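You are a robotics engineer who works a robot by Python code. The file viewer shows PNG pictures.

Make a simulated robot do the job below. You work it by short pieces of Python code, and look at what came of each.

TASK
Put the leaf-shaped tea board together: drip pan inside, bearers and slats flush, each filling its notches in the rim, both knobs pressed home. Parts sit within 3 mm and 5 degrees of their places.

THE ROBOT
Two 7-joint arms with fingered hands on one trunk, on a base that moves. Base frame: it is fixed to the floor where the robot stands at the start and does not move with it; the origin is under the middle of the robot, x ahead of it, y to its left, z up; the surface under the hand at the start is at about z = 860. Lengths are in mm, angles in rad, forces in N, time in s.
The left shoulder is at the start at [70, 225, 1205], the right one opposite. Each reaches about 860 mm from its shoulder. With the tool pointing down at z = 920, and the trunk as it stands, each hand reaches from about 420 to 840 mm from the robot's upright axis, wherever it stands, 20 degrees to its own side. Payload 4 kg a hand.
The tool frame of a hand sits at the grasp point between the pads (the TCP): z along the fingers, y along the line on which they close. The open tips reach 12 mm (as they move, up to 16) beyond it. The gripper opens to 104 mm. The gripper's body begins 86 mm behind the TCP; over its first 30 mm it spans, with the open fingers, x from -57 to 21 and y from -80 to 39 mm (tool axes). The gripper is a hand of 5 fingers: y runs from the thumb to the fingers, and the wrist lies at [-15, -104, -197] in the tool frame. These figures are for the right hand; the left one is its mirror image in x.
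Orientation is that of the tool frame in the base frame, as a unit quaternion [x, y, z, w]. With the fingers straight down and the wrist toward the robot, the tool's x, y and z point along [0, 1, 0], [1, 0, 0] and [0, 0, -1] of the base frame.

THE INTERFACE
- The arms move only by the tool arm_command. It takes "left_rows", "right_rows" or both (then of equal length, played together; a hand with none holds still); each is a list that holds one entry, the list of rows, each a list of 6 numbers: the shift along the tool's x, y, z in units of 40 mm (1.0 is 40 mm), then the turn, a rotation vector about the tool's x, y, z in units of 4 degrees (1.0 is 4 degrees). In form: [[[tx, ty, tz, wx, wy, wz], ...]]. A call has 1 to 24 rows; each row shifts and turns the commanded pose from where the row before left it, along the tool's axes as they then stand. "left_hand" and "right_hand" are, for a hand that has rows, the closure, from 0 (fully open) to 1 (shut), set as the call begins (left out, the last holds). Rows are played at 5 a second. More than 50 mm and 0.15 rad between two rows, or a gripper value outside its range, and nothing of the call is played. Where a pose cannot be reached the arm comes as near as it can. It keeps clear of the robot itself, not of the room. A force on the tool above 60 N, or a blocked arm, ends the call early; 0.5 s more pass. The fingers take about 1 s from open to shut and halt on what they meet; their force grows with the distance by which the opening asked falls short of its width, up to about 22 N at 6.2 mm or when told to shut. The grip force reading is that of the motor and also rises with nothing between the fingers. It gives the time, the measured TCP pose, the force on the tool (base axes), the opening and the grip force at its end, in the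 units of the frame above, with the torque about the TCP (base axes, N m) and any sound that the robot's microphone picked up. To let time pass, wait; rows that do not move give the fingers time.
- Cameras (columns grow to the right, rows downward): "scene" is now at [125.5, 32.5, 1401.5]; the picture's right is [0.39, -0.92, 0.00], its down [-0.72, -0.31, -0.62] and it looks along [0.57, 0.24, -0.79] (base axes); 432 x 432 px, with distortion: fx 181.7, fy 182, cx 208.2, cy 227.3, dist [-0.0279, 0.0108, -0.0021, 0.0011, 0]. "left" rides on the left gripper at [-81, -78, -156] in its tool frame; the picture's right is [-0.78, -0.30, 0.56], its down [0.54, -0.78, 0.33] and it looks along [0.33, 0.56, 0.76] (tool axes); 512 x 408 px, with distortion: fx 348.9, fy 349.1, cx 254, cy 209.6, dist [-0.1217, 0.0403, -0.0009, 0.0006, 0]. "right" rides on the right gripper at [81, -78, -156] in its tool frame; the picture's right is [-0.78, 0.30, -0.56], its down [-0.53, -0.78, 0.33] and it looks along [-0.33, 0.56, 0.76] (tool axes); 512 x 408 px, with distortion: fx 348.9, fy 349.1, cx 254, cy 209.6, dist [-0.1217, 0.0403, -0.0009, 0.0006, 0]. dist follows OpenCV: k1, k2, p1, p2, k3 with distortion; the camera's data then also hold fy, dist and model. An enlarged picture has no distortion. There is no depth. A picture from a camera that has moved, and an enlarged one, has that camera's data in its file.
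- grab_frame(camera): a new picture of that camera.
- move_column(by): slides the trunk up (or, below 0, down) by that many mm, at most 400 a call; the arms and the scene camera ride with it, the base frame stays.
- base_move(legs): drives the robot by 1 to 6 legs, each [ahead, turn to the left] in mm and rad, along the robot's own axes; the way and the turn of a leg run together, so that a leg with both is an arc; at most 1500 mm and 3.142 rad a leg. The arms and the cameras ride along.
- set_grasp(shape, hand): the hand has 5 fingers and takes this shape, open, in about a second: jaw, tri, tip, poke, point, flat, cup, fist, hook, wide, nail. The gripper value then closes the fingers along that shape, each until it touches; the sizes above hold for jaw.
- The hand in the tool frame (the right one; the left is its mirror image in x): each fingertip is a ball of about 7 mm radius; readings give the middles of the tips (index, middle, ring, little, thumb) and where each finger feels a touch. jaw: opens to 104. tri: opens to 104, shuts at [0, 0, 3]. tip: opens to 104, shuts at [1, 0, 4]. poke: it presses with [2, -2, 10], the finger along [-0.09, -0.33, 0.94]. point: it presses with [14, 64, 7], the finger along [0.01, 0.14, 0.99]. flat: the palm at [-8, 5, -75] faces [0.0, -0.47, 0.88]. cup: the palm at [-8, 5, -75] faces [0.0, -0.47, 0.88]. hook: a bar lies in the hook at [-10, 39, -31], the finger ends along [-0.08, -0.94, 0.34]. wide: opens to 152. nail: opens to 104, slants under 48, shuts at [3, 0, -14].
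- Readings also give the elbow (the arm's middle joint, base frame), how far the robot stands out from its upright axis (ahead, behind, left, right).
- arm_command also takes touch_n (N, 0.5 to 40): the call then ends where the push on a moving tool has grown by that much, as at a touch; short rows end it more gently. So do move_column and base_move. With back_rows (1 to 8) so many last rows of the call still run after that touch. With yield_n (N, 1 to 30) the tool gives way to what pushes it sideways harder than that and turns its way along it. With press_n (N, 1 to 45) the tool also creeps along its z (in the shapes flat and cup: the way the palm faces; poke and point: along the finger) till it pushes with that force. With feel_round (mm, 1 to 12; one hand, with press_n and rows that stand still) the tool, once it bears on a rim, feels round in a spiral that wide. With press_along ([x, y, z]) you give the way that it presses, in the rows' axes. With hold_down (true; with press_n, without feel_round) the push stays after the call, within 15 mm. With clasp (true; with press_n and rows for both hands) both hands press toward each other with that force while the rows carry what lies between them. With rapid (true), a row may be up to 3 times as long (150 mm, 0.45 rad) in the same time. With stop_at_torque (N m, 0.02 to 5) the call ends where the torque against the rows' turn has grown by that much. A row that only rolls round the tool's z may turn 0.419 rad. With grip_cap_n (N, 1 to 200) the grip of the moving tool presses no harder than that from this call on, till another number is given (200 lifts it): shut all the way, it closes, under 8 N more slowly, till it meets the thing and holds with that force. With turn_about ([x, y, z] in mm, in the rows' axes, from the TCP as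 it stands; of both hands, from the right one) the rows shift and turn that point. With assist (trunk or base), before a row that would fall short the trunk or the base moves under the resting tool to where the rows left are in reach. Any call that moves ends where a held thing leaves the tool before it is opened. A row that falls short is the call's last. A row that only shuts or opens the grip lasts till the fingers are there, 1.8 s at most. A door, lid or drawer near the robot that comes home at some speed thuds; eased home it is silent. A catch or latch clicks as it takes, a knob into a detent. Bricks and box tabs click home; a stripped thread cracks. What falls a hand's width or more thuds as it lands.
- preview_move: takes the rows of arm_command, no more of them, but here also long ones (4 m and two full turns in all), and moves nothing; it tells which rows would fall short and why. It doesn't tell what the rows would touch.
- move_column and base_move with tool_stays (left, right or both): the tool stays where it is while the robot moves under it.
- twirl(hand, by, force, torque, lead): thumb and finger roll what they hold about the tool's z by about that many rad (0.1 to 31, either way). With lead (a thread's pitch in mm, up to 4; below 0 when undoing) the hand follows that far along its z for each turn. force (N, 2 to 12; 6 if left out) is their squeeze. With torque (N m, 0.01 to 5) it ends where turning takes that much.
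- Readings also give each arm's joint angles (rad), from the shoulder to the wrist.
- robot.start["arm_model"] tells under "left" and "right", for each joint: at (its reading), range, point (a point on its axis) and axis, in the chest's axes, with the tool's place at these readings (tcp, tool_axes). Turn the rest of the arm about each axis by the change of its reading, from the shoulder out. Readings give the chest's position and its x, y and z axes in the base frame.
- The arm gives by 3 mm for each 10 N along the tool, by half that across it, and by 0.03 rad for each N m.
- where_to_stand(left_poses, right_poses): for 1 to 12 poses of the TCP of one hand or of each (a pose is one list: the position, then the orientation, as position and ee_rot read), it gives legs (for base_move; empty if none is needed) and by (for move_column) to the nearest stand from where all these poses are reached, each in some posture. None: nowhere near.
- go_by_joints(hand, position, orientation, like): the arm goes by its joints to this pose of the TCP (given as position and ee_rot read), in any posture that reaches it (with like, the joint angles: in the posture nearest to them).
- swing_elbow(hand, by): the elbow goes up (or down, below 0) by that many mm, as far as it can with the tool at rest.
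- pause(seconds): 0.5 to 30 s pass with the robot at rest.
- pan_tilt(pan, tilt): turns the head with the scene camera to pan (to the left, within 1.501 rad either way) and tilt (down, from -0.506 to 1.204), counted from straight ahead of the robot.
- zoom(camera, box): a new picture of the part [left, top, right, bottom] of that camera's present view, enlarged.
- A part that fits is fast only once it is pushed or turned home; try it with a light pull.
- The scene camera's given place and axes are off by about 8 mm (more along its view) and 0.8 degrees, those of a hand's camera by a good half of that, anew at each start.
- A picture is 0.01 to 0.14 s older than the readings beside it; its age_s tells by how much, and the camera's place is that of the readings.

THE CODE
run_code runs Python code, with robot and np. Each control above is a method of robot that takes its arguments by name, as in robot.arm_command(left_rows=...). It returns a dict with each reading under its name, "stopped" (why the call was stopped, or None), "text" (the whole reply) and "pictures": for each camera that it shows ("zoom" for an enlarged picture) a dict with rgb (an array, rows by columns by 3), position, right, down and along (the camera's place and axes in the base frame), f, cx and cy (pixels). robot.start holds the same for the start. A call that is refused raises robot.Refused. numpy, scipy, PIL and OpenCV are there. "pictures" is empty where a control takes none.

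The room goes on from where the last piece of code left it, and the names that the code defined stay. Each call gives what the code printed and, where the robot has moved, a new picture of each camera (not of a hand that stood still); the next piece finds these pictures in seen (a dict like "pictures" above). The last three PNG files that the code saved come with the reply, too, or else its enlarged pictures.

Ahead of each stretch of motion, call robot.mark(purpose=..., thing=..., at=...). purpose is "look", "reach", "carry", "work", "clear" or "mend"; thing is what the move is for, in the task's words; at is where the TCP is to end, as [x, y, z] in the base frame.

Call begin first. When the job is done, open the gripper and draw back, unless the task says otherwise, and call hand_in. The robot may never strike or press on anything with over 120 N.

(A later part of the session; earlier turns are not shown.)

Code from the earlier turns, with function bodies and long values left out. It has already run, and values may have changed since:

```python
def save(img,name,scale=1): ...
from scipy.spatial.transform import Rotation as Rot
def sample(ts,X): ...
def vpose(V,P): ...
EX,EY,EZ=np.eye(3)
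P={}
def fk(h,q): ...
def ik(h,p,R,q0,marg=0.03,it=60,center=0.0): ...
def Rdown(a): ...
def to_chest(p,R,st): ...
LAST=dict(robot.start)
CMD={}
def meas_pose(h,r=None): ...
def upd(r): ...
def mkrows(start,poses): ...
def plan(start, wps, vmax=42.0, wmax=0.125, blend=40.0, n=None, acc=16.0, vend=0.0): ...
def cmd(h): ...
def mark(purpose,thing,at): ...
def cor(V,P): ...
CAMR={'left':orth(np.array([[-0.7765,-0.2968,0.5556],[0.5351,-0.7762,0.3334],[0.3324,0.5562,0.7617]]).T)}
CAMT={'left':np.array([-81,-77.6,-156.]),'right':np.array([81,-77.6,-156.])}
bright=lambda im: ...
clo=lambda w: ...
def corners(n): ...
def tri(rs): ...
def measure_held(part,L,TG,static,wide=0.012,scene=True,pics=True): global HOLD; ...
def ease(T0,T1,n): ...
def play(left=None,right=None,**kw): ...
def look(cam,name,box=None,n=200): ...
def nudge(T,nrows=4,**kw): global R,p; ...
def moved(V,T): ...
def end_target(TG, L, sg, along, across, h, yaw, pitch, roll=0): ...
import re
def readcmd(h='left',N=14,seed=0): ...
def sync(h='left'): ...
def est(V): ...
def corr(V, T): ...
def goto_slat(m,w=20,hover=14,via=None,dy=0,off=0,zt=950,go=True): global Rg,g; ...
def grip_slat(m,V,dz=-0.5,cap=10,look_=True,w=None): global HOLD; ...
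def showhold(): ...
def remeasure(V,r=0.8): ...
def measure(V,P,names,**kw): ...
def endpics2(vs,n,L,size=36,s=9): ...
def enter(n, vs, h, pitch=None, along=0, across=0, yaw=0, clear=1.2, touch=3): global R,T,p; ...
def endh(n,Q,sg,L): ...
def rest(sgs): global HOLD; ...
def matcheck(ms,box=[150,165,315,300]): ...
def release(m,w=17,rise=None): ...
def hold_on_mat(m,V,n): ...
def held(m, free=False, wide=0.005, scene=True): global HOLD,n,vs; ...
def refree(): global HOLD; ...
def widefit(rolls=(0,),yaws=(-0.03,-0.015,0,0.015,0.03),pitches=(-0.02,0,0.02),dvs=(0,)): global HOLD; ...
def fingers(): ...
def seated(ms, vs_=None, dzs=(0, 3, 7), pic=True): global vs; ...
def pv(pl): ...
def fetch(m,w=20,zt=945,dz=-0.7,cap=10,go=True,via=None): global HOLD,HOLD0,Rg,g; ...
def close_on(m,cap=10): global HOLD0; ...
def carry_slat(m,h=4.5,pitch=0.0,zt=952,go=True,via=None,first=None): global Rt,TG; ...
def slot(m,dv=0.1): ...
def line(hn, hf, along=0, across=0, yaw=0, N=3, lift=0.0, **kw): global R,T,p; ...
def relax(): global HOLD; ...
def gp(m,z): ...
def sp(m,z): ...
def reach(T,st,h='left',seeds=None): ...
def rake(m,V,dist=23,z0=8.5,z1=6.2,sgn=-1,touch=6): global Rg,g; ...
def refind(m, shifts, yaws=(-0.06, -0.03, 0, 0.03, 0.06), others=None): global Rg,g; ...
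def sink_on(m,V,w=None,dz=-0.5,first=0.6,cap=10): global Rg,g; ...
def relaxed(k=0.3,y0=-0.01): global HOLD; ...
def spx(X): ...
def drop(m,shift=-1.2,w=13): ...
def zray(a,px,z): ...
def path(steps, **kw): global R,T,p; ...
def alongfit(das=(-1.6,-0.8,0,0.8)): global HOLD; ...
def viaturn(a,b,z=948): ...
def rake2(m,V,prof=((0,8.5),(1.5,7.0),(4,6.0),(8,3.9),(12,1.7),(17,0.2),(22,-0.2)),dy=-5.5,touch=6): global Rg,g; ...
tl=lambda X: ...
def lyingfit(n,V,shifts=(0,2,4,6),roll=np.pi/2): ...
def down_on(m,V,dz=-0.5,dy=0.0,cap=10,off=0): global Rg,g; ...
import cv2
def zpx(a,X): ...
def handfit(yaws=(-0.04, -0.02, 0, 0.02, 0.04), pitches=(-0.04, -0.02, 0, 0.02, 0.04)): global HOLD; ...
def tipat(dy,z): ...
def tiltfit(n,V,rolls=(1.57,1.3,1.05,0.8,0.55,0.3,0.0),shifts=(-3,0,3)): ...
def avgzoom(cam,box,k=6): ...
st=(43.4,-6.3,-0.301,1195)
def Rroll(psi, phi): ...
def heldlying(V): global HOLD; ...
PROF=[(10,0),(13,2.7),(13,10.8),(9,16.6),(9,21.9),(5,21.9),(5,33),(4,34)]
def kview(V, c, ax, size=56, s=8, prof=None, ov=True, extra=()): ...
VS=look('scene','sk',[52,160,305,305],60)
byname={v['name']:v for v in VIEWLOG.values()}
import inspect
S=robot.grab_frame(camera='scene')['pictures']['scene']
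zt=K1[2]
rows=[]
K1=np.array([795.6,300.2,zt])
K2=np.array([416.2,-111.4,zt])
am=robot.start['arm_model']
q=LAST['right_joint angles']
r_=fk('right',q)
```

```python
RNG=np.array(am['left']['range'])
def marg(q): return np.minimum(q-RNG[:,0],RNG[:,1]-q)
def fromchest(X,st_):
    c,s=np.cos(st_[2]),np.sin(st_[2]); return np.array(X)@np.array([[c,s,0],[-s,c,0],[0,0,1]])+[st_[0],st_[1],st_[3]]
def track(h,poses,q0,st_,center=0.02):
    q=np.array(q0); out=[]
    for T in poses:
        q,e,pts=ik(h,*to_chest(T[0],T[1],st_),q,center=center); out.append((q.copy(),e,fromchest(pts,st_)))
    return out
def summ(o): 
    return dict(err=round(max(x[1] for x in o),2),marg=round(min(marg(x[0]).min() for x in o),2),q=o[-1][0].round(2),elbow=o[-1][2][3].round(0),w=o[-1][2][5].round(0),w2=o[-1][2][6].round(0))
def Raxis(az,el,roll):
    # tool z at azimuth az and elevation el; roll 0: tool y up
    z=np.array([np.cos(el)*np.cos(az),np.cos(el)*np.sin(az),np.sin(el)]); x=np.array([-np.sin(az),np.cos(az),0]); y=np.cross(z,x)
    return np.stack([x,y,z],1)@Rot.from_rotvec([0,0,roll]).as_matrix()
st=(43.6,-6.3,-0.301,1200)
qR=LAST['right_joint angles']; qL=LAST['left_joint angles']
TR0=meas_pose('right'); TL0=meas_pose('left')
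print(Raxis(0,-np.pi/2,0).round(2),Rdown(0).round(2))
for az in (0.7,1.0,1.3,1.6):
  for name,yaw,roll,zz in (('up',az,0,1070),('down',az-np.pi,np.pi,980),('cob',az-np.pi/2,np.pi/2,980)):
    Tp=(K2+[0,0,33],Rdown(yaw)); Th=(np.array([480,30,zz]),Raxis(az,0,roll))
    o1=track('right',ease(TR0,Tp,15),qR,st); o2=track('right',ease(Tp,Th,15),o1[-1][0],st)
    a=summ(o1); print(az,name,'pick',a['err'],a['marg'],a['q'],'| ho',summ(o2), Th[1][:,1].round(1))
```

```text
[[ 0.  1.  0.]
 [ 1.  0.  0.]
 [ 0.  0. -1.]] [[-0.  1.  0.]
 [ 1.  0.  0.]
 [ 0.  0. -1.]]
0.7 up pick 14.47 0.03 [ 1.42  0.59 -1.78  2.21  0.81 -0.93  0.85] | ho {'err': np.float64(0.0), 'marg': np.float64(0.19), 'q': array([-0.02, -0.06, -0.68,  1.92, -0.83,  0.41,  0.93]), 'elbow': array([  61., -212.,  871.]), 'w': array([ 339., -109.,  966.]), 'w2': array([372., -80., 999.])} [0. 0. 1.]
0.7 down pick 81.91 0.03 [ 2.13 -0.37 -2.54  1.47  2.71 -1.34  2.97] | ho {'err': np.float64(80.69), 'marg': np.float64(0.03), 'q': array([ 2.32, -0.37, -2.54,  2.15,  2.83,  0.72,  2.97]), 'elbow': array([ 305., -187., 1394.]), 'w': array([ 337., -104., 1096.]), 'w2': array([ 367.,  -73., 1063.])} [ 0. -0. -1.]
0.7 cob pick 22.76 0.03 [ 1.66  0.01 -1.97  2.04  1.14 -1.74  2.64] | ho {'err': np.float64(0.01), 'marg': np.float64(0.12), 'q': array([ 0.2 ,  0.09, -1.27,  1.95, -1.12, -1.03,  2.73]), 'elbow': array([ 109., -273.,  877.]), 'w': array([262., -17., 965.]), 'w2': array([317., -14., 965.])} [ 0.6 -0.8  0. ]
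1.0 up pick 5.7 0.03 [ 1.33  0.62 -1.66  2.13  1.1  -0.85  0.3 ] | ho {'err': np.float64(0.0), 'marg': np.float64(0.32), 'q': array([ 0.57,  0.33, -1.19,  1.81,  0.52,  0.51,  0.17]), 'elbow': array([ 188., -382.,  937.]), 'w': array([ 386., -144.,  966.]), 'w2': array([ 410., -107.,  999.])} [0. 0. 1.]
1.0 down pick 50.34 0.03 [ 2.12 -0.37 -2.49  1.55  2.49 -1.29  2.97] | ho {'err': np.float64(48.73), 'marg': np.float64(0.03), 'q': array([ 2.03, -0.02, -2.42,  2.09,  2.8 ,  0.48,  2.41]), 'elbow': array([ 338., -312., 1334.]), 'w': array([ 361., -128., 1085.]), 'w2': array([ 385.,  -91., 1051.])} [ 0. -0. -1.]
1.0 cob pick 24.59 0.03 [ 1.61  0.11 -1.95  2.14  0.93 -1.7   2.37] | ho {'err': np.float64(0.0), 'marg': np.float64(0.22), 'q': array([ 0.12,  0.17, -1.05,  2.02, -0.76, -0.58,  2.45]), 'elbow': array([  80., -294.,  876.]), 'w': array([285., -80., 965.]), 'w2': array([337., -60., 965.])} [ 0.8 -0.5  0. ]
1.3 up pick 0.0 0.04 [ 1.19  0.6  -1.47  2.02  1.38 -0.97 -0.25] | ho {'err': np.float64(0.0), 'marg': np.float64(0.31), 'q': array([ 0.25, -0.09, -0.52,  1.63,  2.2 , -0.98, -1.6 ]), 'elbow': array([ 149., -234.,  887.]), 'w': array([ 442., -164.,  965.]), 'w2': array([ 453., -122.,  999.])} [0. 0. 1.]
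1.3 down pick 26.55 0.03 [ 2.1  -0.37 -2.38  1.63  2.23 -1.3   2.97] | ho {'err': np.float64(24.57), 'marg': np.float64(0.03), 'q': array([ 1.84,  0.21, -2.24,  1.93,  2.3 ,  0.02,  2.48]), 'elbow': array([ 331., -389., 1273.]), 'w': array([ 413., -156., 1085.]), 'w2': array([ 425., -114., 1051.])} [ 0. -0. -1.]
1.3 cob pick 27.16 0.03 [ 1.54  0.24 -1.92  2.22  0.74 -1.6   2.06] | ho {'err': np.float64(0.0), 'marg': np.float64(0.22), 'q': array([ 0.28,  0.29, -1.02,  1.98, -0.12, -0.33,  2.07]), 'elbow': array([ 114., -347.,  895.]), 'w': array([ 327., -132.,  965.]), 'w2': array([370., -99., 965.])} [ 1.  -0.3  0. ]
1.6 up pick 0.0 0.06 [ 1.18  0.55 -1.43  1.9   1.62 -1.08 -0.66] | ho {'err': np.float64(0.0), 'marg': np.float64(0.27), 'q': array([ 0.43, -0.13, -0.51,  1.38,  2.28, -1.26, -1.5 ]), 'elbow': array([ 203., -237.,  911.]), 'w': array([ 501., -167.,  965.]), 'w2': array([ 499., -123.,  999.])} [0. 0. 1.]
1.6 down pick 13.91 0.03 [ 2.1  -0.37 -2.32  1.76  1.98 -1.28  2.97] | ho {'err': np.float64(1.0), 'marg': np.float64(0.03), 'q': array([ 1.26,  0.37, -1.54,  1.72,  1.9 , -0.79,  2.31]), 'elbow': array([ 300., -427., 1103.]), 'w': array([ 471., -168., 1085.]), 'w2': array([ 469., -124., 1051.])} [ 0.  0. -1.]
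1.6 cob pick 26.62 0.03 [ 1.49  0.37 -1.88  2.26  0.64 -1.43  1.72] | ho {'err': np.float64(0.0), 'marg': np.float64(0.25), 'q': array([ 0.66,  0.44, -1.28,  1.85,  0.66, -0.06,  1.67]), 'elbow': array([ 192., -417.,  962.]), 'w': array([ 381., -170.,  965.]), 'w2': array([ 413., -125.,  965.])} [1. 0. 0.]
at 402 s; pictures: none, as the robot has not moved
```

```python
import itertools,time
def HR(p,az,el,bR): return (np.array(p,float),Raxis(az,el,np.pi/2-np.radians(bR)))
def HL(p,az,el,bL): return (np.array(p,float),Raxis(az+np.pi,-el,np.radians(bL)-np.pi/2))
ang=lambda A_,B_:np.linalg.norm(Rot.from_matrix(A_.T@B_).as_rotvec())
t0=time.time()
TLa=(TL0[0]+[0,0,60],TL0[1])
for p in ((500,40,985),(520,140,985)):
  for az in (1.0,1.3,1.6):
    for el,bR,bL in ((-0.3,45,-45),(0.3,-45,45),(-0.25,0,-90),(0.25,0,90),(-0.25,90,0),(-0.3,20,-70)):
        TRh=HR(p,az,el,bR); TLh=HL(p,az,el,bL)
        yaw=az-np.pi/2+np.radians(bR)
        Tp=(K2+[0,0,33],Rdown(yaw)); o1=track('right',[Tp],[1.4,0.5,-1.7,2.2,0.8,-1.2,1.2-yaw],st)
        o2=track('right',ease(Tp,TRh,10),o1[-1][0],st); oL=track('left',ease(TLa,TLh,14),qL,st)
        a,b=summ(o2),summ(oL)
        print(p[1],az,el,bR,bL,'R e%.0f m%.2f/%.2f rot%.2f wz%d'%(a['err'],a['marg'],marg(o2[-1][0]).min(),ang(Tp[1],TRh[1]),min(a['w'][2],a['w2'][2])),'| L e%.0f m%.2f/%.2f rot%.2f wz%d'%(b['err'],b['marg'],marg(oL[-1][0]).min(),ang(TLa[1],TLh[1]),min(b['w'][2],b['w2'][2])),b['q'],b['elbow'])
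print(time.time()-t0)
```

```text
40 1.0 -0.3 45 -45 R e0 m0.22/0.58 rot1.27 wz963 | L e0 m0.03/0.20 rot2.22 wz978 [ 0.3   1.18 -0.71  1.81  2.67 -0.89  0.62] [ 319.  459. 1075.]
40 1.0 0.3 -45 45 R e0 m0.03/0.44 rot1.87 wz978 | L e210 m0.03/0.03 rot3.04 wz1058 [ 2.8   2.54 -2.54  2.08  2.27 -1.36 -0.41] [166. 397. 945.]
40 1.0 -0.25 0 -90 R e0 m0.18/0.45 rot1.32 wz1008 | L e0 m0.29/0.34 rot1.90 wz1016 [ 0.94  1.16 -1.26  1.67  2.53 -1.27  1.43] [ 383.  433. 1117.]
40 1.0 0.25 0 90 R e0 m0.14/0.25 rot1.82 wz922 | L e475 m0.03/0.03 rot2.63 wz831 [ 0.92  0.89 -1.8   1.12  2.83 -1.98  2.97] [ 417.  368. 1062.]
40 1.0 -0.25 90 0 R e0 m0.37/0.76 rot1.32 wz933 | L e204 m0.03/0.03 rot2.60 wz1056 [ 2.16  1.92 -2.54  2.21  2.83 -0.64 -0.05] [ 198.  510. 1130.]
40 1.0 -0.3 20 -70 R e0 m0.23/0.49 rot1.27 wz994 | L e0 m0.14/0.16 rot2.05 wz999 [ 0.91  1.24 -1.34  1.74  2.7  -1.03  0.99] [ 365.  449. 1127.]
40 1.3 -0.3 45 -45 R e0 m0.27/0.69 rot1.27 wz963 | L e96 m0.03/0.03 rot2.11 wz1039 [ 2.02  1.66 -2.54  2.22  2.83 -0.39  0.62] [ 267.  505. 1178.]
40 1.3 0.3 -45 45 R e0 m0.14/0.59 rot1.87 wz978 | L e169 m0.03/0.03 rot2.80 wz1053 [ 2.66  2.54 -2.54  2.19  2.22 -1.07 -0.45] [132. 408. 958.]
40 1.3 -0.25 0 -90 R e0 m0.27/0.49 rot1.32 wz1008 | L e0 m0.22/0.22 rot1.85 wz1016 [ 0.98  1.34 -1.42  1.89  2.64 -0.88  1.43] [ 348.  466. 1150.]
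40 1.3 0.25 0 90 R e0 m0.24/0.55 rot1.82 wz922 | L e489 m0.03/0.03 rot2.86 wz750 [ 0.48  0.73 -1.2   0.91  2.83 -1.98  2.97] [358. 348. 975.]
40 1.3 -0.25 90 0 R e0 m0.43/0.43 rot1.32 wz932 | L e186 m0.03/0.03 rot2.44 wz1037 [ 2.5   2.54 -2.54  2.25  2.2  -0.87  0.44] [ 97. 419. 978.]
40 1.3 -0.3 20 -70 R e0 m0.24/0.55 rot1.27 wz994 | L e0 m0.04/0.06 rot1.97 wz999 [ 0.7   1.38 -1.22  1.97  2.8  -0.65  0.96] [ 326.  477. 1143.]
40 1.6 -0.3 45 -45 R e0 m0.34/0.59 rot1.27 wz963 | L e92 m0.03/0.03 rot2.01 wz1041 [ 1.98  1.74 -2.54  2.37  2.83 -0.06  0.63] [ 242.  510. 1168.]
40 1.6 0.3 -45 45 R e0 m0.16/0.76 rot1.87 wz978 | L e0 m0.04/0.41 rot2.56 wz963 [ 1.14  1.38 -2.    2.1   1.18  0.83  0.59] [ 338.  473. 1159.]
40 1.6 -0.25 0 -90 R e0 m0.25/0.63 rot1.32 wz1008 | L e0 m0.10/0.10 rot1.84 wz1016 [ 1.09  1.47 -1.64  2.11  2.77 -0.47  1.39] [ 319.  485. 1174.]
40 1.6 0.25 0 90 R e0 m0.25/0.75 rot1.82 wz922 | L e450 m0.03/0.03 rot3.10 wz924 [-0.72  0.5  -0.43  2.34  2.83 -0.43  2.97] [ 49. 385. 968.]
40 1.6 -0.25 90 0 R e0 m0.36/0.36 rot1.32 wz932 | L e186 m0.03/0.03 rot2.29 wz1054 [ 2.1   2.14 -2.54  2.42  2.83 -0.18 -0.15] [ 130.  500. 1102.]
40 1.6 -0.3 20 -70 R e0 m0.26/0.71 rot1.27 wz994 | L e49 m0.03/0.03 rot1.92 wz1031 [ 1.96  1.59 -2.54  2.27  2.83 -0.23  1.03] [ 286.  500. 1187.]
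140 1.0 -0.3 45 -45 R e0 m0.24/0.37 rot1.27 wz963 | L e92 m0.03/0.03 rot2.22 wz1031 [ 2.09  1.67 -2.54  1.86  2.83 -1.01  0.51] [ 265.  505. 1175.]
140 1.0 0.3 -45 45 R e0 m0.03/0.17 rot1.87 wz978 | L e138 m0.03/0.03 rot3.04 wz1019 [ 2.94  2.54 -2.54  1.78  2.31 -1.59 -0.5 ] [200. 387. 937.]
140 1.0 -0.25 0 -90 R e0 m0.18/0.31 rot1.32 wz1008 | L e0 m0.26/0.26 rot1.90 wz1016 [ 0.97  1.28 -1.31  1.49  2.61 -1.5   1.24] [ 360.  456. 1141.]
140 1.0 0.25 0 90 R e134 m0.03/0.03 rot1.82 wz889 | L e443 m0.03/0.03 rot2.63 wz897 [ 1.3   1.1  -2.27  1.28  2.83 -1.98  2.97] [ 409.  416. 1144.]
140 1.0 -0.25 90 0 R e0 m0.38/0.45 rot1.32 wz933 | L e134 m0.03/0.03 rot2.60 wz999 [ 2.84  2.54 -2.54  1.79  2.29 -1.44  0.38] [175. 395. 942.]
140 1.0 -0.3 20 -70 R e0 m0.28/0.36 rot1.27 wz994 | L e0 m0.06/0.06 rot2.05 wz999 [ 0.98  1.36 -1.44  1.56  2.8  -1.29  0.83] [ 343.  469. 1152.]
140 1.3 -0.3 45 -45 R e0 m0.27/0.42 rot1.27 wz963 | L e61 m0.03/0.03 rot2.11 wz1017 [ 2.08  1.82 -2.54  1.98  2.83 -0.75  0.54] [ 220.  512. 1151.]
140 1.3 0.3 -45 45 R e0 m0.14/0.36 rot1.87 wz978 | L e94 m0.03/0.03 rot2.80 wz1015 [ 2.83  2.54 -2.54  1.86  2.29 -1.32 -0.55] [173. 395. 943.]
140 1.3 -0.25 0 -90 R e0 m0.29/0.41 rot1.32 wz1008 | L e0 m0.10/0.10 rot1.85 wz1016 [ 1.07  1.47 -1.53  1.71  2.77 -1.15  1.23] [ 318.  485. 1175.]
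140 1.3 0.25 0 90 R e0 m0.24/0.24 rot1.82 wz922 | L e472 m0.03/0.03 rot2.86 wz829 [ 0.56  1.11 -1.39  1.14  2.83 -1.98  2.97] [ 349.  434. 1062.]
140 1.3 -0.25 90 0 R e0 m0.21/0.21 rot1.32 wz932 | L e112 m0.03/0.03 rot2.44 wz994 [ 2.64  2.54 -2.54  1.94  2.33 -1.08  0.28] [127. 410. 960.]
140 1.3 -0.3 20 -70 R e0 m0.25/0.43 rot1.27 wz994 | L e35 m0.03/0.03 rot1.97 wz1020 [ 2.04  1.63 -2.54  1.87  2.83 -0.92  0.9 ] [ 274.  503. 1181.]
140 1.6 -0.3 45 -45 R e0 m0.34/0.35 rot1.27 wz963 | L e45 m0.03/0.03 rot2.01 wz1009 [ 2.04  1.97 -2.54  2.13  2.83 -0.45  0.54] [ 175.  511. 1133.]
140 1.6 0.3 -45 45 R e0 m0.16/0.49 rot1.87 wz978 | L e73 m0.03/0.03 rot2.56 wz1009 [ 2.62  2.54 -2.54  2.03  2.33 -0.95 -0.65] [122. 411. 963.]
140 1.6 -0.25 0 -90 R e0 m0.26/0.48 rot1.32 wz1008 | L e0 m0.03/0.03 rot1.84 wz1016 [ 1.73  1.64 -2.25  1.93  2.83 -0.81  1.26] [ 270.  505. 1186.]
140 1.6 0.25 0 90 R e0 m0.25/0.44 rot1.82 wz922 | L e486 m0.03/0.03 rot3.10 wz749 [ 0.16  0.85 -0.79  0.95  2.83 -1.98  2.97] [296. 400. 976.]
140 1.6 -0.25 90 0 R e0 m0.13/0.13 rot1.32 wz932 | L e109 m0.03/0.03 rot2.29 wz997 [ 2.43  2.54 -2.54  2.11  2.41 -0.71  0.16] [ 83. 424. 989.]
140 1.6 -0.3 20 -70 R e0 m0.26/0.50 rot1.27 wz994 | L e12 m0.03/0.03 rot1.92 wz1007 [ 2.01  1.79 -2.54  2.02  2.83 -0.62  0.94] [ 228.  512. 1160.]
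21.999645709991455
at 402 s; pictures: none, as the robot has not moved
```

```python
def pv2(left=None,right=None,verbose=True):
    kw={}
    for h,pl in (('left',left),('right',right)):
        if pl is not None: kw[h+'_rows']=[mkrows(cmd(h),pl if len(pl)<=24 else [pl[int(round(i))] for i in np.linspace(0,len(pl)-1,24)])]
    txt=robot.preview_move(**kw)['text']; 
    if verbose: print(txt[:700])
    return txt
def back(T,d): return (T[0]-T[1][:,2]*d,T[1])
print(np.round(cmd('right')[0],1),np.round(meas_pose('right')[0],1))
AZ=1.0; PH=np.array([530,45,972.]); 
TRh=HR(PH,AZ,0,0); TLh=HL(PH,AZ,0,-90)
Rp=Rdown(AZ-np.pi/2)
Thov=(np.array([K2[0],K2[1],945.]),Rp)
plR=plan(cmd('right'),[(np.array([450,-300,1110.]),Rdown(-0.43)),(np.array([430,-150,1020.]),Rp),Thov],blend=80)
Tw=back(TLh,110)
plL=plan(cmd('left'),[(np.array([523,700,985.]),cmd('left')[1]),(Tw[0]+[0,0,15],Tw[1])],blend=80)
print(len(plR),len(plL))
o=track('right',plR,qR,st); print(summ(o),[round(marg(x[0]).min(),2) for x in o])
o2=track('right',ease((K2+[0,0,13],Rp),TRh,12),o[-1][0],st); print(summ(o2),[round(marg(x[0]).min(),2) for x in o2])
oL=track('left',plL+ease(plL[-1],TLh,4),qL,st); print(summ(oL),[round(marg(x[0]).min(),2) for x in oL])
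pv2(right=plR+[(K2+[0,0,13],Rp)]+ease((K2+[0,0,13],Rp),TRh,8))
pv2(left=plL+[TLh])
```

```text
[ 385. -300. 1165.] [ 322.6 -407.3 1163.6]
13 18
{'err': np.float64(0.0), 'marg': np.float64(0.21), 'q': array([ 1.75,  0.11, -1.91,  2.18,  1.07, -1.67,  2.37]), 'elbow': array([ 349., -357., 1252.]), 'w': array([ 320.,  -68., 1142.]), 'w2': array([ 348.,  -85., 1098.])} [np.float64(0.21), np.float64(0.21), np.float64(0.23), np.float64(0.26), np.float64(0.26), np.float64(0.26), np.float64(0.25), np.float64(0.25), np.float64(0.27), np.float64(0.29), np.float64(0.31), np.float64(0.33), np.float64(0.33)]
{'err': np.float64(0.01), 'marg': np.float64(0.31), 'q': array([ 0.24,  0.09, -1.05,  1.84, -0.76, -0.54,  2.52]), 'elbow': array([ 124., -279.,  882.]), 'w': array([335., -65., 957.]), 'w2': array([387., -45., 957.])} [np.float64(0.37), np.float64(0.36), np.float64(0.34), np.float64(0.32), np.float64(0.31), np.float64(0.32), np.float64(0.37), np.float64(0.44), np.float64(0.43), np.float64(0.41), np.float64(0.42), np.float64(0.48)]
{'err': np.float64(0.0), 'marg': np.float64(0.29), 'q': array([ 0.96,  1.12, -1.14,  1.65,  2.24, -1.34,  1.61]), 'elbow': array([ 393.,  423., 1114.]), 'w': array([ 624.,  219., 1076.]), 'w2': array([ 600.,  182., 1043.])} [np.float64(0.75), np.float64(0.67), np.float64(0.56), np.float64(0.49), np.float64(0.43), np.float64(0.38), np.float64(0.34), np.float64(0.31), np.float64(0.3), np.float64(0.29), np.float64(0.3), np.float64(0.31), np.float64(0.34), np.float64(0.36), np.float64(0.39), np.float64(0.41), np.float64(0.41), np.float64(0.41), np.float64(0.45), np.float64(0.55), np.float64(0.6), np.float64(0.63)]
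every row is in reach
right fingertips at the last pose, as now bent (base frame): [[602.0, -163.0, 976.0], [604.0, -164.0, 959.0], [601.0, -166.0, 942.0], [585.0, -177.0, 927.0], [526.0, -75.0, 970.0]]
every row is in reach
left fingertips at the last pose, as now bent (base frame): [[537.0, 36.0, 957.0], [522.0, 46.0, 957.0], [542.0, 108.0, 978.0], [536.0, 118.0, 979.0], [530.0, 42.0, 985.0]]
at 402 s; pictures: scene
```

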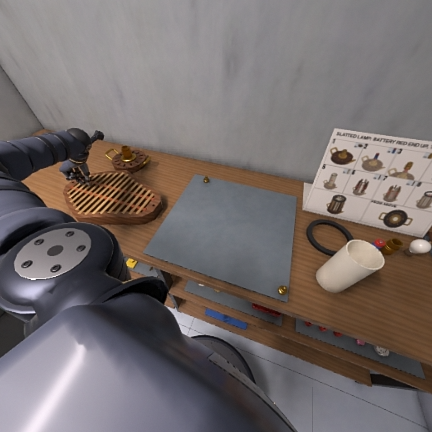

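```python
a=sync('right'); print(np.round(a[0],2),a[1].round(3)); m=meas_pose('right'); print(m[0],m[1].round(3))
plR=plan(cmd('right'),[(np.array([450,-300,1110.]),Rdown(-0.43)),(np.array([430,-150,1020.]),Rp),Thov],blend=80)
print(len(plR)); o=track('right',plR,qR,st); print(summ(o),[float(round(marg(x[0]).min(),2)) for x in o])
pv2(right=plR+[(K2+[0,0,13],Rp)]+ease((K2+[0,0,13],Rp),TRh,8))
for T in plR: print(T[0].round(0),end=' ')
print(CAMR,CAMT); print([k for k in P if not k.startswith(('l1','l2','l3','l4','l5','l6','l7','l8','l9'))][:200])
save(S['rgb'][:8,:8],'x.png')
```

```text
n 20 rms 0.28 spread [0.18 0.28 0.41]
[ 322.34 -407.57 1163.53] [[ 0.296  0.955  0.001]
 [ 0.955 -0.296  0.   ]
 [ 0.     0.    -1.   ]]
[ 322.6 -407.3 1163.6] [[ 0.296  0.955  0.001]
 [ 0.955 -0.296 -0.002]
 [-0.001  0.002 -1.   ]]
13
{'err': np.float64(0.0), 'marg': np.float64(0.15), 'q': array([ 1.74,  0.12, -1.9 ,  2.18,  1.07, -1.68,  2.37]), 'elbow': array([ 349., -358., 1250.]), 'w': array([ 320.,  -68., 1142.]), 'w2': array([ 348.,  -85., 1098.])} [0.15, 0.15, 0.17, 0.21, 0.24, 0.25, 0.25, 0.25, 0.27, 0.29, 0.31, 0.33, 0.33]
every row is in reach
right fingertips at the last pose, as now bent (base frame): [[580.0, 16.0, 978.0], [582.0, 16.0, 961.0], [579.0, 13.0, 944.0], [567.0, -2.0, 929.0], [481.0, 79.0, 972.0]]
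[ 329. -402. 1161.] [ 347. -386. 1153.] [ 377. -362. 1141.] [ 406. -336. 1128.] [ 427. -308. 1113.] [ 439. -278. 1096.] [ 442. -246. 1077.] [ 438. -211. 1057.] [ 433. -176. 1035.] [ 428. -148. 1009.] [ 422. -127.  975.] [ 418. -116.  953.] [ 416. -111.  945.] {'left': array([[-0.77663423,  0.53513303,  0.33237316],
       [-0.29680083, -0.77622064,  0.55622908],
       [ 0.55565146,  0.33333791,  0.76166744]]), 'right': array([[-0.77663423, -0.53513303, -0.33237316],
       [ 0.29680083, -0.77622064,  0.55622908],
       [-0.55565146,  0.33333791,  0.76166744]])} {'left': array([ -81. ,  -77.6, -156. ]), 'right': array([  81. ,  -77.6, -156. ])}
['scene.w0', 'scene.t0', 'scene.w1', 'scene.t1', 'scene.w2', 'scene.t2', 'left.w0', 'left.t0', 'left.w1', 'left.t1', 'left.w2', 'left.t2', 'right.w0', 'right.t0', 'right.w1', 'right.t1', 'right.w2', 'right.t2', 'W', 'H', 'BH', 'BL', 'pitch', 'nw', 'cl', 'lsc', 'bnl', 'bsp', 'hr', 'hy', 'matz', 'A.x', 'A.y', 'A.a', 'A.L', 'B.x', 'B.y', 'B.a', 'B.L', 'C.x', 'C.y', 'C.a', 'C.L', 'D.x', 'D.y', 'D.a', 'D.L', 'E.x', 'E.y', 'E.a', 'E.L', 'F.x', 'F.y', 'F.a', 'F.L', 'G.x', 'G.y', 'G.a', 'G.L', 'H.x', 'H.y', 'H.a', 'H.L', 'I.x', 'I.y', 'I.a', 'I.L', 'J.x', 'J.y', 'J.a', 'J.L', 'K.x', 'K.y', 'K.a', 'K.L', 'L.x', 'L.y', 'L.a', 'L.L', 'M.x', 'M.y', 'M.a', 'M.L', 'N.x', 'N.y', 'N.a', 'N.L', 'b1.x', 'b1.y', 'b1.a', 'b2.x', 'b2.y', 'b2.a', 'board.x', 'board.y', 'board.z', 'board.a', 's1.w0', 's1.t0', 's1.w1', 's1.t1', 's1.w2', 's1.t2', 'r1.w0', 'r1.t0', 'r1.w1', 'r1.t1', 'r1.w2', 'r1.t2', 's0.w0', 's0.t0', 's0.w1', 's0.t1', 's0.w2', 's0.t2', 'l0.w0', 'l0.t0', 'l0.w1', 'l0.t1', 'l0.w2', 'l0.t2', 'r0.w0', 'r0.t0', 'r0.w1', 'r0.t1', 'r0.w2', 'r0.t2', 'tipz', 's2.w0', 's2.t0', 's2.w1', 's2.t1', 's2.w2', 's2.t2', 's3.w0', 's3.t0', 's3.w1', 's3.t1',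 's3.w2', 's3.t2', 's4.w0', 's4.t0', 's4.w1', 's4.t1', 's4.w2', 's4.t2', 's7.w0', 's7.t0', 's7.w1', 's7.t1', 's7.w2', 's7.t2', 'b2@7.x', 'b2@7.y', 'b2@7.z', 'b2@7.a', 'b2@7.p', 'b2@7.r', 's8.w0', 's8.t0', 's8.w1', 's8.t1', 's8.w2', 's8.t2', 'b2@8.x', 'b2@8.y', 'b2@8.z', 'b2@8.a', 'b2@8.p', 'b2@8.r', 'snw', 'snd', 'bnw', 'bnd', 's9.w0', 's9.t0', 's9.w1', 's9.t1', 's9.w2', 's9.t2', 'b2@9.x', 'b2@9.y', 'b2@9.z', 'b2@9.a', 'b2@9.p', 'b2@9.r', 's10.w0', 's10.t0', 's10.w1', 's10.t1', 's10.w2', 's10.t2', 'b2@10.x', 'b2@10.y', 'b2@10.z', 'b2@10.a', 'b2@10.p', 'b2@10.r', 's11.w0', 's11.t0']
at 402 s; pictures: scene, x.png
```

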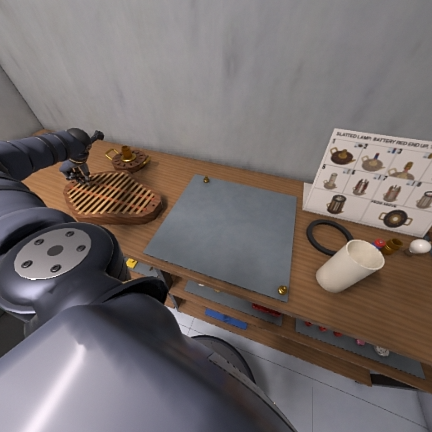

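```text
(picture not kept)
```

```python
print({k:round(P[k],4) for k in P if k.startswith('right.')},{k:round(P[k],4) for k in P if k.startswith('left.')})
Thov=(np.array([K2[0],K2[1],922.]),Rp)
mark('reach','knob',Thov[0])
upd(robot.set_grasp(shape='tip',hand='right')); print(LAST['right_fingertips'],LAST['right_grip_width'])
plL=plan(cmd('left'),[(np.array([523,700,985.]),cmd('left')[1]),(Tw[0]+[0,0,15],Tw[1])],blend=80)
plR=plan(cmd('right'),[(np.array([450,-300,1110.]),Rdown(-0.43)),(np.array([425,-140,1020.]),Rp),Thov],blend=80,n=len(plL))
t=pv2(plL,plR)
if 'every row' in t and len(plL)==len(plR):
    r=play(plL,plR,lh=clo(42),rh=clo(46)); print(r['stopped']); print(r['text'][:1500])
```

```text
{'right.w0': 0.0012, 'right.t0': 2.3568, 'right.w1': -0.0086, 'right.t1': 1.6203, 'right.w2': 0.0056, 'right.t2': 4.6807, 'right.ps': -0.0017} {'left.w0': 0.0025, 'left.t0': -3.6163, 'left.w1': 0.0033, 'left.t1': 2.2018, 'left.w2': -0.0005, 'left.t2': -1.2191, 'left.ps': -0.0014}
[[0.9, 58.0, 3.6], [-9.0, -3.4, -45.4], [-25.3, -7.1, -52.2], [-36.9, -8.1, -56.8], [-0.2, -58.7, 2.6]] 103.4
every row is in reach
left fingertips at the last pose, as now bent (base frame): [[596.0, 129.0, 973.0], [581.0, 139.0, 973.0], [600.0, 198.0, 993.0], [594.0, 209.0, 995.0], [589.0, 134.0, 1001.0]]
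right fingertips at the last pose, as now bent (base frame): [[466.0, -142.0, 919.0], [409.0, -118.0, 967.0], [397.0, -129.0, 974.0], [389.0, -138.0, 979.0], [367.0, -80.0, 920.0]]
left t 406.4 pos [590.8 136.7 985.8] err [ 1.4 -0.9 -1.2] rot err [ 0.0058 -0.0002  0.0074] F [0.0, 0.1, 0.3] T [0.01, 0.0, -0.01] w 40.1 gf 0.1 stopped None
right t 406.4 pos [ 415.1 -111.3  921.3] err [-1.1  0.1 -0.7] rot err [0.0018 0.001  0.0006] F [-0.7, -0.5, -0.6] T [0.01, 0.01, 0.0] w 46.0 gf 0.1 stopped None
None
clock: 406.4
left_position: [590.8, 136.7, 985.8]
left_ee_rot: [0.196, 0.681, -0.677, -0.197]
left_contact_force: [0.0, 0.1, 0.3]
left_ft_torque: [0.01, 0.0, -0.01]
left_grip_width: 40.1
left_gripper_force: 0.1
left_shape: tri
left_fingertips: [[-9.0, 28.2, 4.4], [8.3, 27.7, 5.1], [25.1, -7.5, -55.7], [35.4, -9.1, -62.0], [0.6, -29.3, 2.9]]
left_joint angles: [1.337, 1.154, -1.6, 1.304, 2.459, -1.499, 1.3]
left_elbow: [406.5, 424.3, 1171.6]
right_position: [415.1, -111.3, 921.3]
right_ee_rot: [0.878, 0.48, 0.0, -0.001]
right_contact_force: [-0.7, -0.5, -0.6]
right_ft_torque: [0.01, 0.01, 0.0]
right_grip_width: 46.0
right_gripper_force: 0.1
right_shape: tip
right_fingertips: [[-0.8, 29.7, 3.8], [-8.5, -4.1, -46.4], [-24.9, -7.0, -55.2], [-37.0, -7.3, -61.0], [0.0, -30.8, 3.0]]
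right_joint angles: [1.62, 0.124, -1.92, 2.157, 0.956, -1.714, 2.36]
right_elbow: [352.7, -363.2, 1217.4]
left joints allow a turn about the tool's z of: [2.793, -0.698]
right joints allow a turn about the tool's z of: [0.873, -1.745]
trunk travel left (down, up): [-703.0, 237.0]
robot x, y, heading: [44.6, -4.4, -0.302]
stands out: [564.0, 270.0, 581.0, 323.0]
chest position: [44.4, -7.0, 1206.6]
chest axes: [[0.955, -0.2966, -0.0001], [0.2966, 0.955, -0.0001], [0.0002, 0.0001, 1.0]]
head pan, tilt: [0.7, 0.904]
at 406 s; pictures: scene, right, left
```

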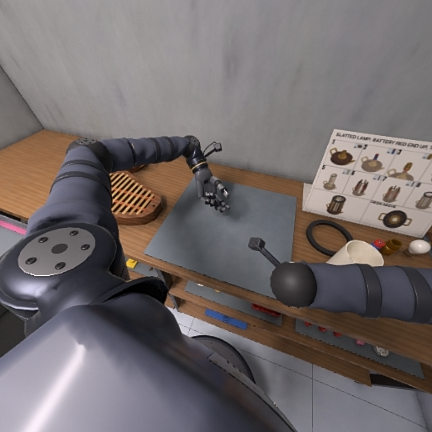

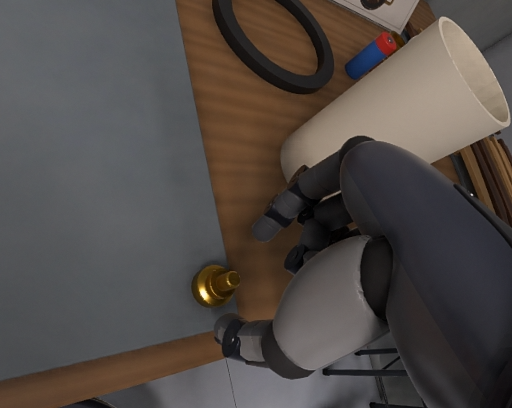

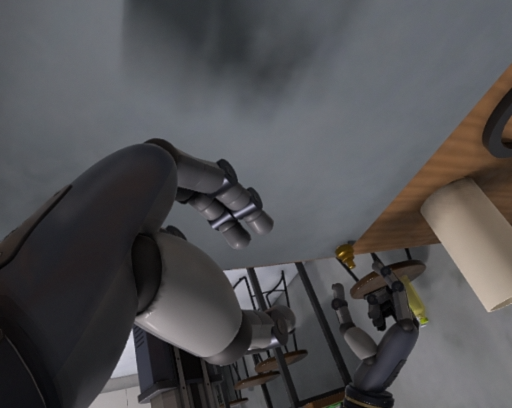

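```python
VR=look('right','r2',[170,200,310,350]); VL=look('left','l168',[310,225,410,320])
def tips(h,T=None,idx=(0,4)):
    T=T or meas_pose(h); return [T[0]+T[1]@np.array(LAST[h+'_fingertips'][i]) for i in idx]
def pview(V,X,size=100,s=8,up=EZ,knobs=(),balls=(),rings=(),ov=0.5):
    # straightened picture round X with knob profiles (base, axis), balls (centre, r) and rings (centre, axis, r)
    pos,Rc=vpose(V,P); X=np.array(X,float); v=X-pos; d=np.linalg.norm(v); v/=d
    e1=np.cross(v,up); e1/=np.linalg.norm(e1); e2=np.cross(v,e1)
    gg=np.arange(-size/2,size/2,1/s); im=bright(sample(cor(V,P),X+gg[None,:,None]*e1+gg[:,None,None]*e2)); o=im.copy(); th=np.linspace(0,2*np.pi,49)
    def px(Y):
        w=(Y-pos)/((Y-pos)@v)[...,None]*d; return (np.stack([w@e1+size/2,w@e2+size/2],-1)*s*16).astype(np.int32)
    def ring(c,ax,r_,col):
        b1=np.cross(ax,[0.3,0.5,0.1]); b1/=np.linalg.norm(b1); b2=np.cross(ax,b1)
        cv2.polylines(o,[px(np.array(c)+r_*(np.cos(th)[:,None]*b1+np.sin(th)[:,None]*b2))],False,col,1,cv2.LINE_AA,4)
    for c,ax in knobs:
        for r_,z in PROF: ring(np.array(c)+np.array(ax)*z,np.array(ax,float),r_,(0,255,255))
    for c,ax,r_ in rings: ring(c,np.array(ax,float),r_,(0,255,0))
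    for Y,r_ in balls:
        w=np.array(Y)-pos; ring(Y,w/np.linalg.norm(w),r_,(255,0,255))
    print(V['name'],'right',e1.round(2),'down',e2.round(2),'d',round(d))
    return cv2.addWeighted(im,1-ov,o,ov,0)
B_=[(t,7) for t in tips('right')]
X=K2+[0,0,35]
save(np.hstack([pview(VR,X,knobs=[(K2,EZ)],balls=B_,ov=0.7),pview(VL,X,knobs=[(K2,EZ)],balls=B_,ov=0.7)]),'k.png')
print([t.round(1) for t in tips('right')])
```

```text
r2 right [-0.98 -0.19  0.  ] down [-0.16  0.83 -0.53] d 203
l168 right [-0.72  0.69  0.  ] down [ 0.22  0.24 -0.95] d 496
[array([ 439.7, -128. ,  917.4]), array([389.2, -94.7, 918.4])]
at 406 s; pictures: k.png
```

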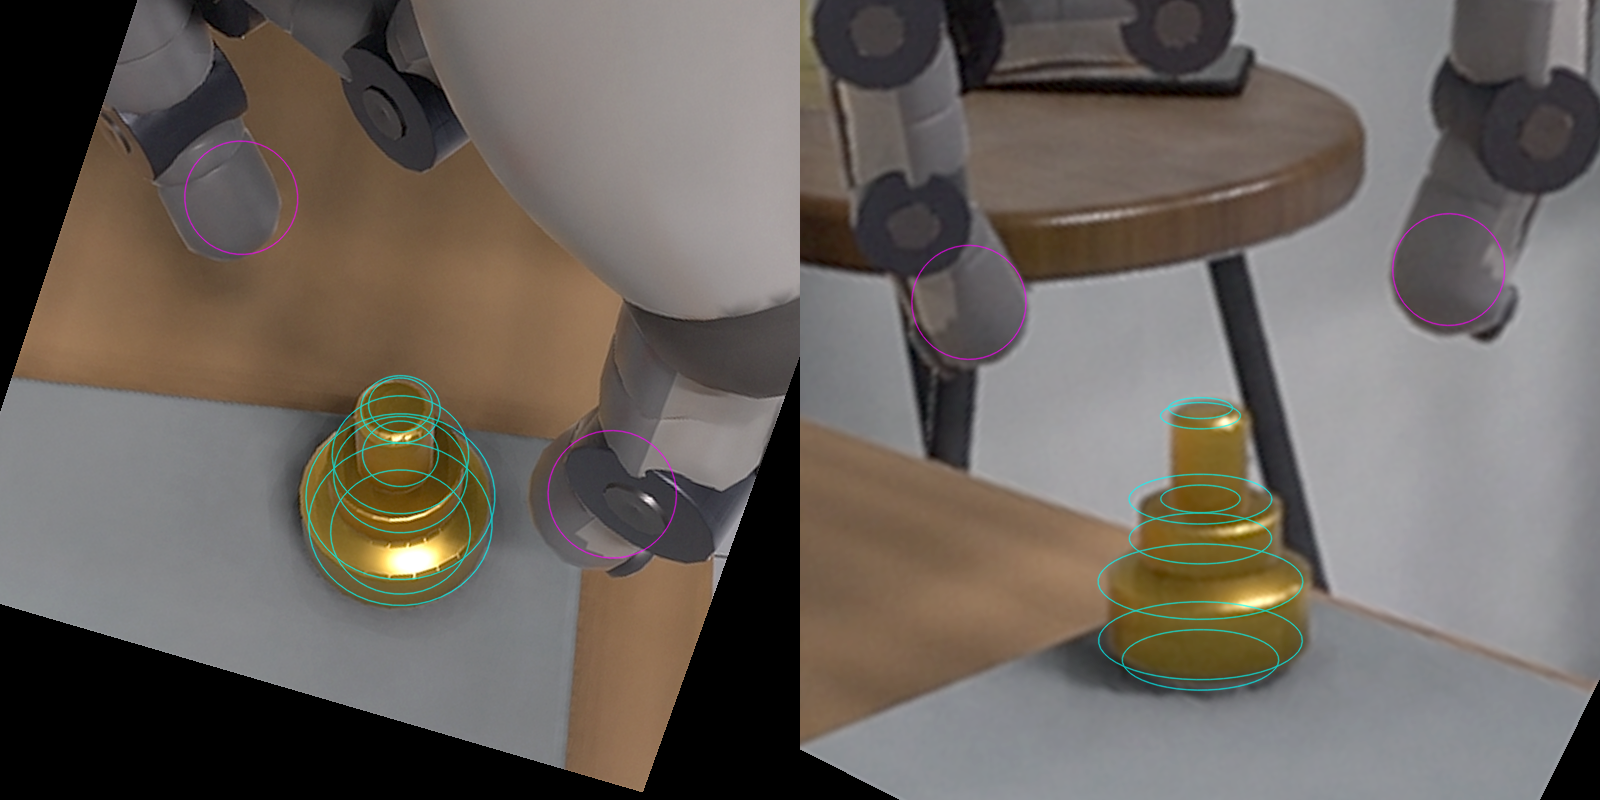

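```python
c=cmd('right'); Tg=(c[0]+[0.55,0.35,-39.4],c[1])
mark('reach','knob',Tg[0])
r=play(None,ease(c,Tg,5),rh=clo(40))
if r['stopped'] is None and np.linalg.norm(LAST['right_contact_force'])<5:
    r=play(None,[Tg]*3,rh=1.0,grip_cap_n=14)
print(re.findall(r'right_(?:grip|finger|touch).*',LAST['text']))
VR=look('right','r3',[190,190,330,340]); VL=look('left','l169',[310,215,410,310])
B_=[(t,7) for t in tips('right')]; X=K2+[0,0,20]
save(np.hstack([pview(VR,X,knobs=[(K2,EZ)],balls=B_,ov=0.5),pview(VL,X,knobs=[(K2,EZ)],balls=B_,ov=0.5)]),'k.png')
print([t.round(1) for t in tips('right')])
```

```text
right t 407.7 pos [ 416.  -111.2  881. ] err [-0.8 -0.1 -1.6] rot err [0.0018 0.001  0.0006] F [-1.0, 0.8, -0.1] T [0.02, -0.01, 0.0] w 37.0 gf 0.1 stopped None
right t 409.5 pos [ 416.1 -111.1  881.2] err [-0.6 -0.  -1.4] rot err [0.0035 0.0019 0.0016] F [0.2, 0.7, 0.1] T [0.0, -0.01, -0.01] w 20.5 gf 14.6 stopped None
['right_grip_width: 20.5', 'right_gripper_force: 14.6', 'right_fingertips: [[1.7, 17.6, 4.3], [-8.6, -3.9, -55.1], [-24.6, -6.9, -62.8], [-35.7, -6.9, -68.3], [0.0, -16.7, 3.5]]', 'right_touch: [[0.7, 12.2, 3.3], -, -, -, [0.7, -12.0, 3.3]]']
r3 right [-0.98 -0.2   0.  ] down [-0.16  0.79 -0.59] d 181
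l169 right [-0.73  0.69  0.  ] down [ 0.24  0.26 -0.94] d 501
[array([ 431.8, -119.1,  876.8]), array([ 402. , -102.1,  877.8])]
at 410 s; pictures: scene, right, k.png
```

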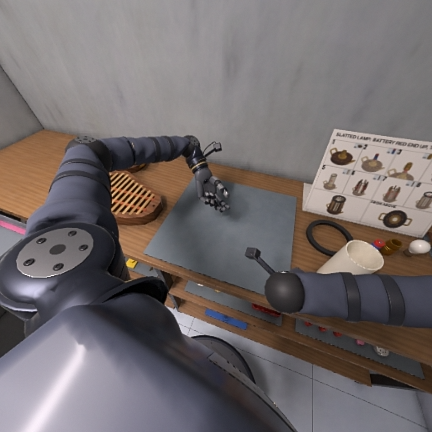

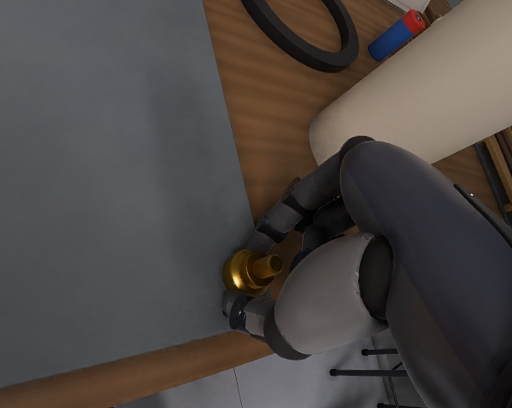

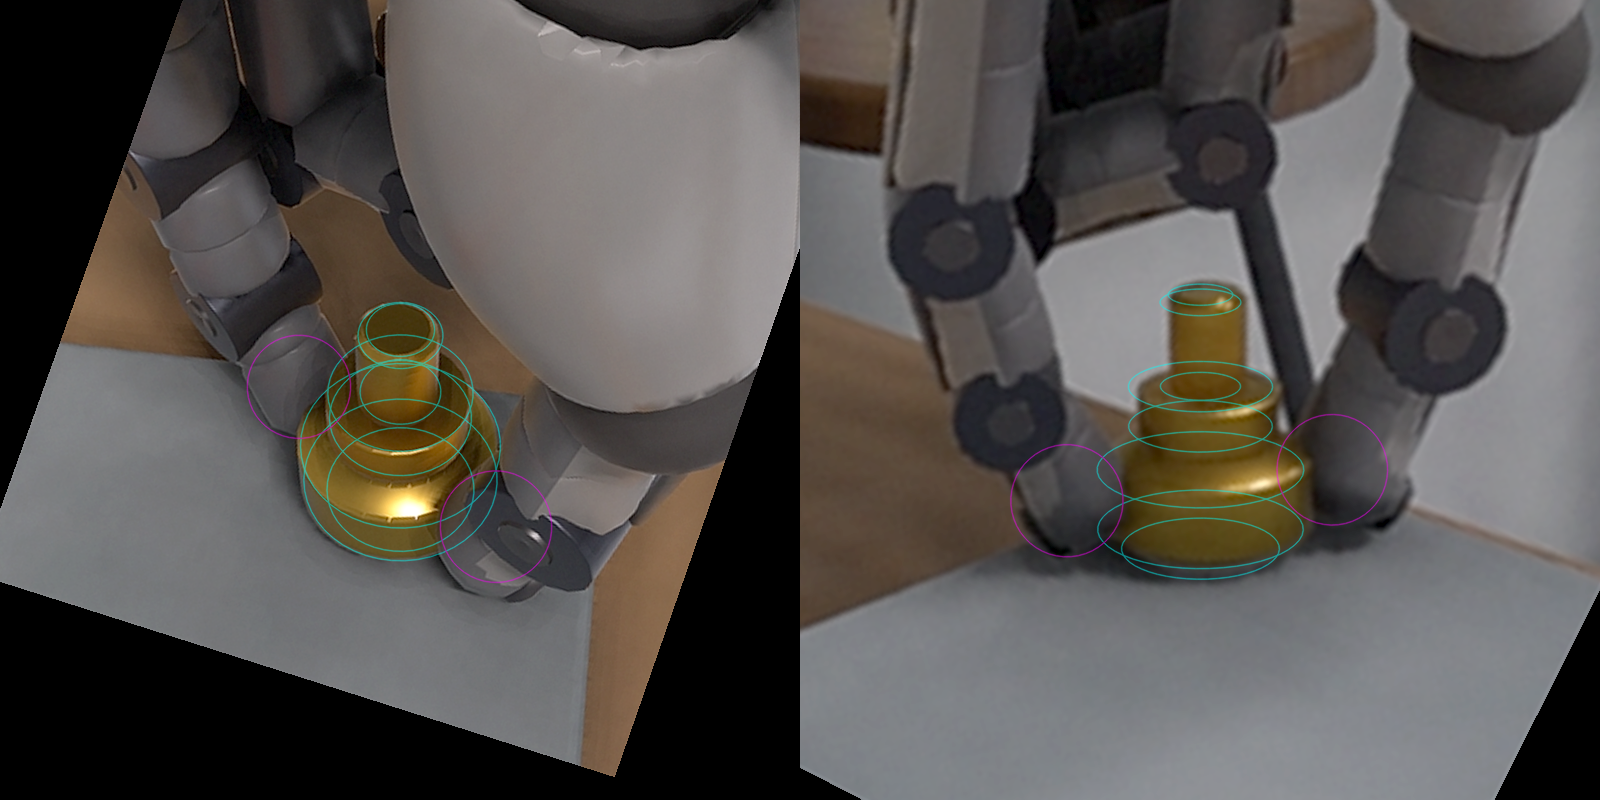

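```python
KR=np.array([0.7,0.1,12.9])   # top of the head in the right tool frame
def leftfor(ktop,ax,Rl,zk=6.5):
    # left TCP for a knob whose head top is at ktop and whose axis (head to pin) is ax
    return (ktop+ax*(zk-4.0)-Rl[:,1]*1.0,Rl)
c=cmd('right')
plR=plan(c,[(c[0]+[0,0,50],c[1]),TRh],blend=45,vmax=30,wmax=0.115)
ktop=TRh[0]+TRh[1]@KR; TLg=leftfor(ktop,-TRh[1][:,2],TLh[1]); Tpre=back(TLg,30)
n=len(plR); cl=cmd('left'); plL=[cl]*(n-9)+ease(cl,Tpre,9)
print(n,[tuple(T[0].round(0)) for T in plR][:6])
t=pv2(plL,plR)
if 'every row' in t:
    mark('carry','knob',TRh[0])
    r=play(plL,plR); print(r['stopped']); print(re.findall(r'(?:right|left)_(?:grip|finger|touch|joint a|elbow).*',LAST['text']))
```

```text
17 [(np.float64(417.0), np.float64(-111.0), np.float64(892.0)), (np.float64(417.0), np.float64(-111.0), np.float64(917.0)), (np.float64(421.0), np.float64(-105.0), np.float64(933.0)), (np.float64(429.0), np.float64(-94.0), np.float64(937.0)), (np.float64(437.0), np.float64(-82.0), np.float64(940.0)), (np.float64(446.0), np.float64(-71.0), np.float64(943.0))]
every row is in reach
left fingertips at the last pose, as now bent (base frame): [[559.0, 70.0, 944.0], [544.0, 79.0, 944.0], [562.0, 139.0, 979.0], [556.0, 150.0, 981.0], [551.0, 76.0, 1001.0]]
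right fingertips at the last pose, as now bent (base frame): [[547.0, 39.0, 972.0], [497.0, 1.0, 962.0], [490.0, -4.0, 946.0], [487.0, -9.0, 935.0], [517.0, 56.0, 972.0]]
left t 413.4 pos [554.4  77.4 971.1] err [ 2.5 -1.5 -2.6] rot err [ 0.0054 -0.0016  0.006 ] F [-0.1, -0.2, -0.6] T [0.0, -0.01, 0.04] w 40.1 gf 0.1 stopped None
right t 413.4 pos [530.1  45.2 971.1] err [ 0.1  0.2 -0.9] rot err [-0.0014  0.0025  0.0032] F [-0.7, -0.3, -1.2] T [-0.01, 0.02, -0.01] w 20.9 gf 14.1 stopped None
None
['left_grip_width: 40.1', 'left_gripper_force: 0.1', 'left_fingertips: [[-9.0, 28.2, 4.4], [8.3, 27.7, 5.1], [25.1, -7.5, -55.7], [35.4, -9.1, -62.0], [0.6, -29.3, 2.9]]', 'left_joint angles: [1.342, 1.157, -1.658, 1.529, 2.45, -1.293, 1.403]', 'left_elbow: [404.2, 423.4, 1173.2]', 'right_grip_width: 20.9', 'right_gripper_force: 14.1', 'right_fingertips: [[1.3, 18.4, 3.9], [-8.7, -3.0, -58.7], [-25.0, -3.6, -65.0], [-36.8, -6.2, -70.8], [1.3, -16.8, 3.0]]', 'right_touch: [[0.5, 13.9, 4.4], -, -, -, [2.0, -12.5, 2.7]]', 'right_joint angles: [0.567, 0.213, -1.398, 1.827, -0.841, -0.806, 2.96]', 'right_elbow: [196.4, -341.9, 935.3]']
at 413 s; pictures: scene, right, left
```

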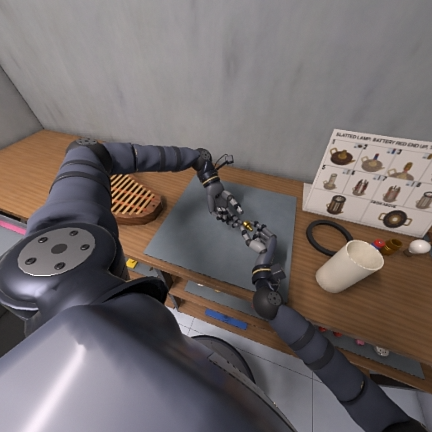

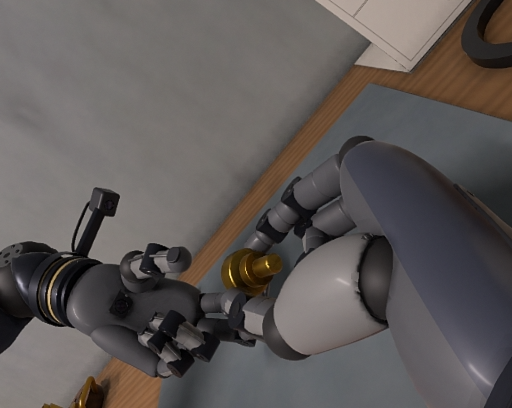

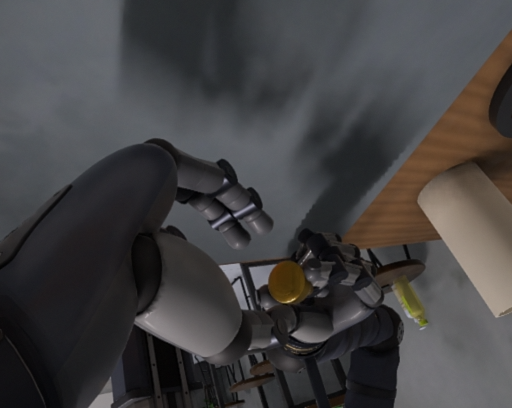

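```python
S=robot.grab_frame(camera='scene')['pictures']['scene']; sx,sy=spx(PH)
VS2=look('scene','sk2',[int(sx)-36,int(sy)-40,int(sx)+36,int(sy)+32])
VR=look('right','r4',[130,210,310,380]); VL=look('left','l170',[200,190,360,350])
TR=meas_pose('right'); ktop=TR[0]+TR[1]@KR; kax=-TR[1][:,2]
def show3(ktop,kax,Vs,size=90,s=7,off=-8,ov=0.5,hands=True):
    B_=[(t,7) for t in tips('right')+tips('left',idx=(0,1,4))] if hands else []
    save(np.hstack([pview(V,ktop+kax*off,size,s,knobs=[(ktop,kax)],balls=B_,ov=ov) for V in Vs]),'k.png')
show3(ktop,kax,(VR,VL,VS2),off=0)
```

```text
r4 right [ 0.54 -0.84  0.  ] down [-0.32 -0.21 -0.92] d 198
l170 right [-0.56  0.83  0.  ] down [ 0.3   0.21 -0.93] d 217
sk2 right [ 0.11 -0.99  0.  ] down [-0.75 -0.08 -0.65] d 575
at 413 s; pictures: k.png
```

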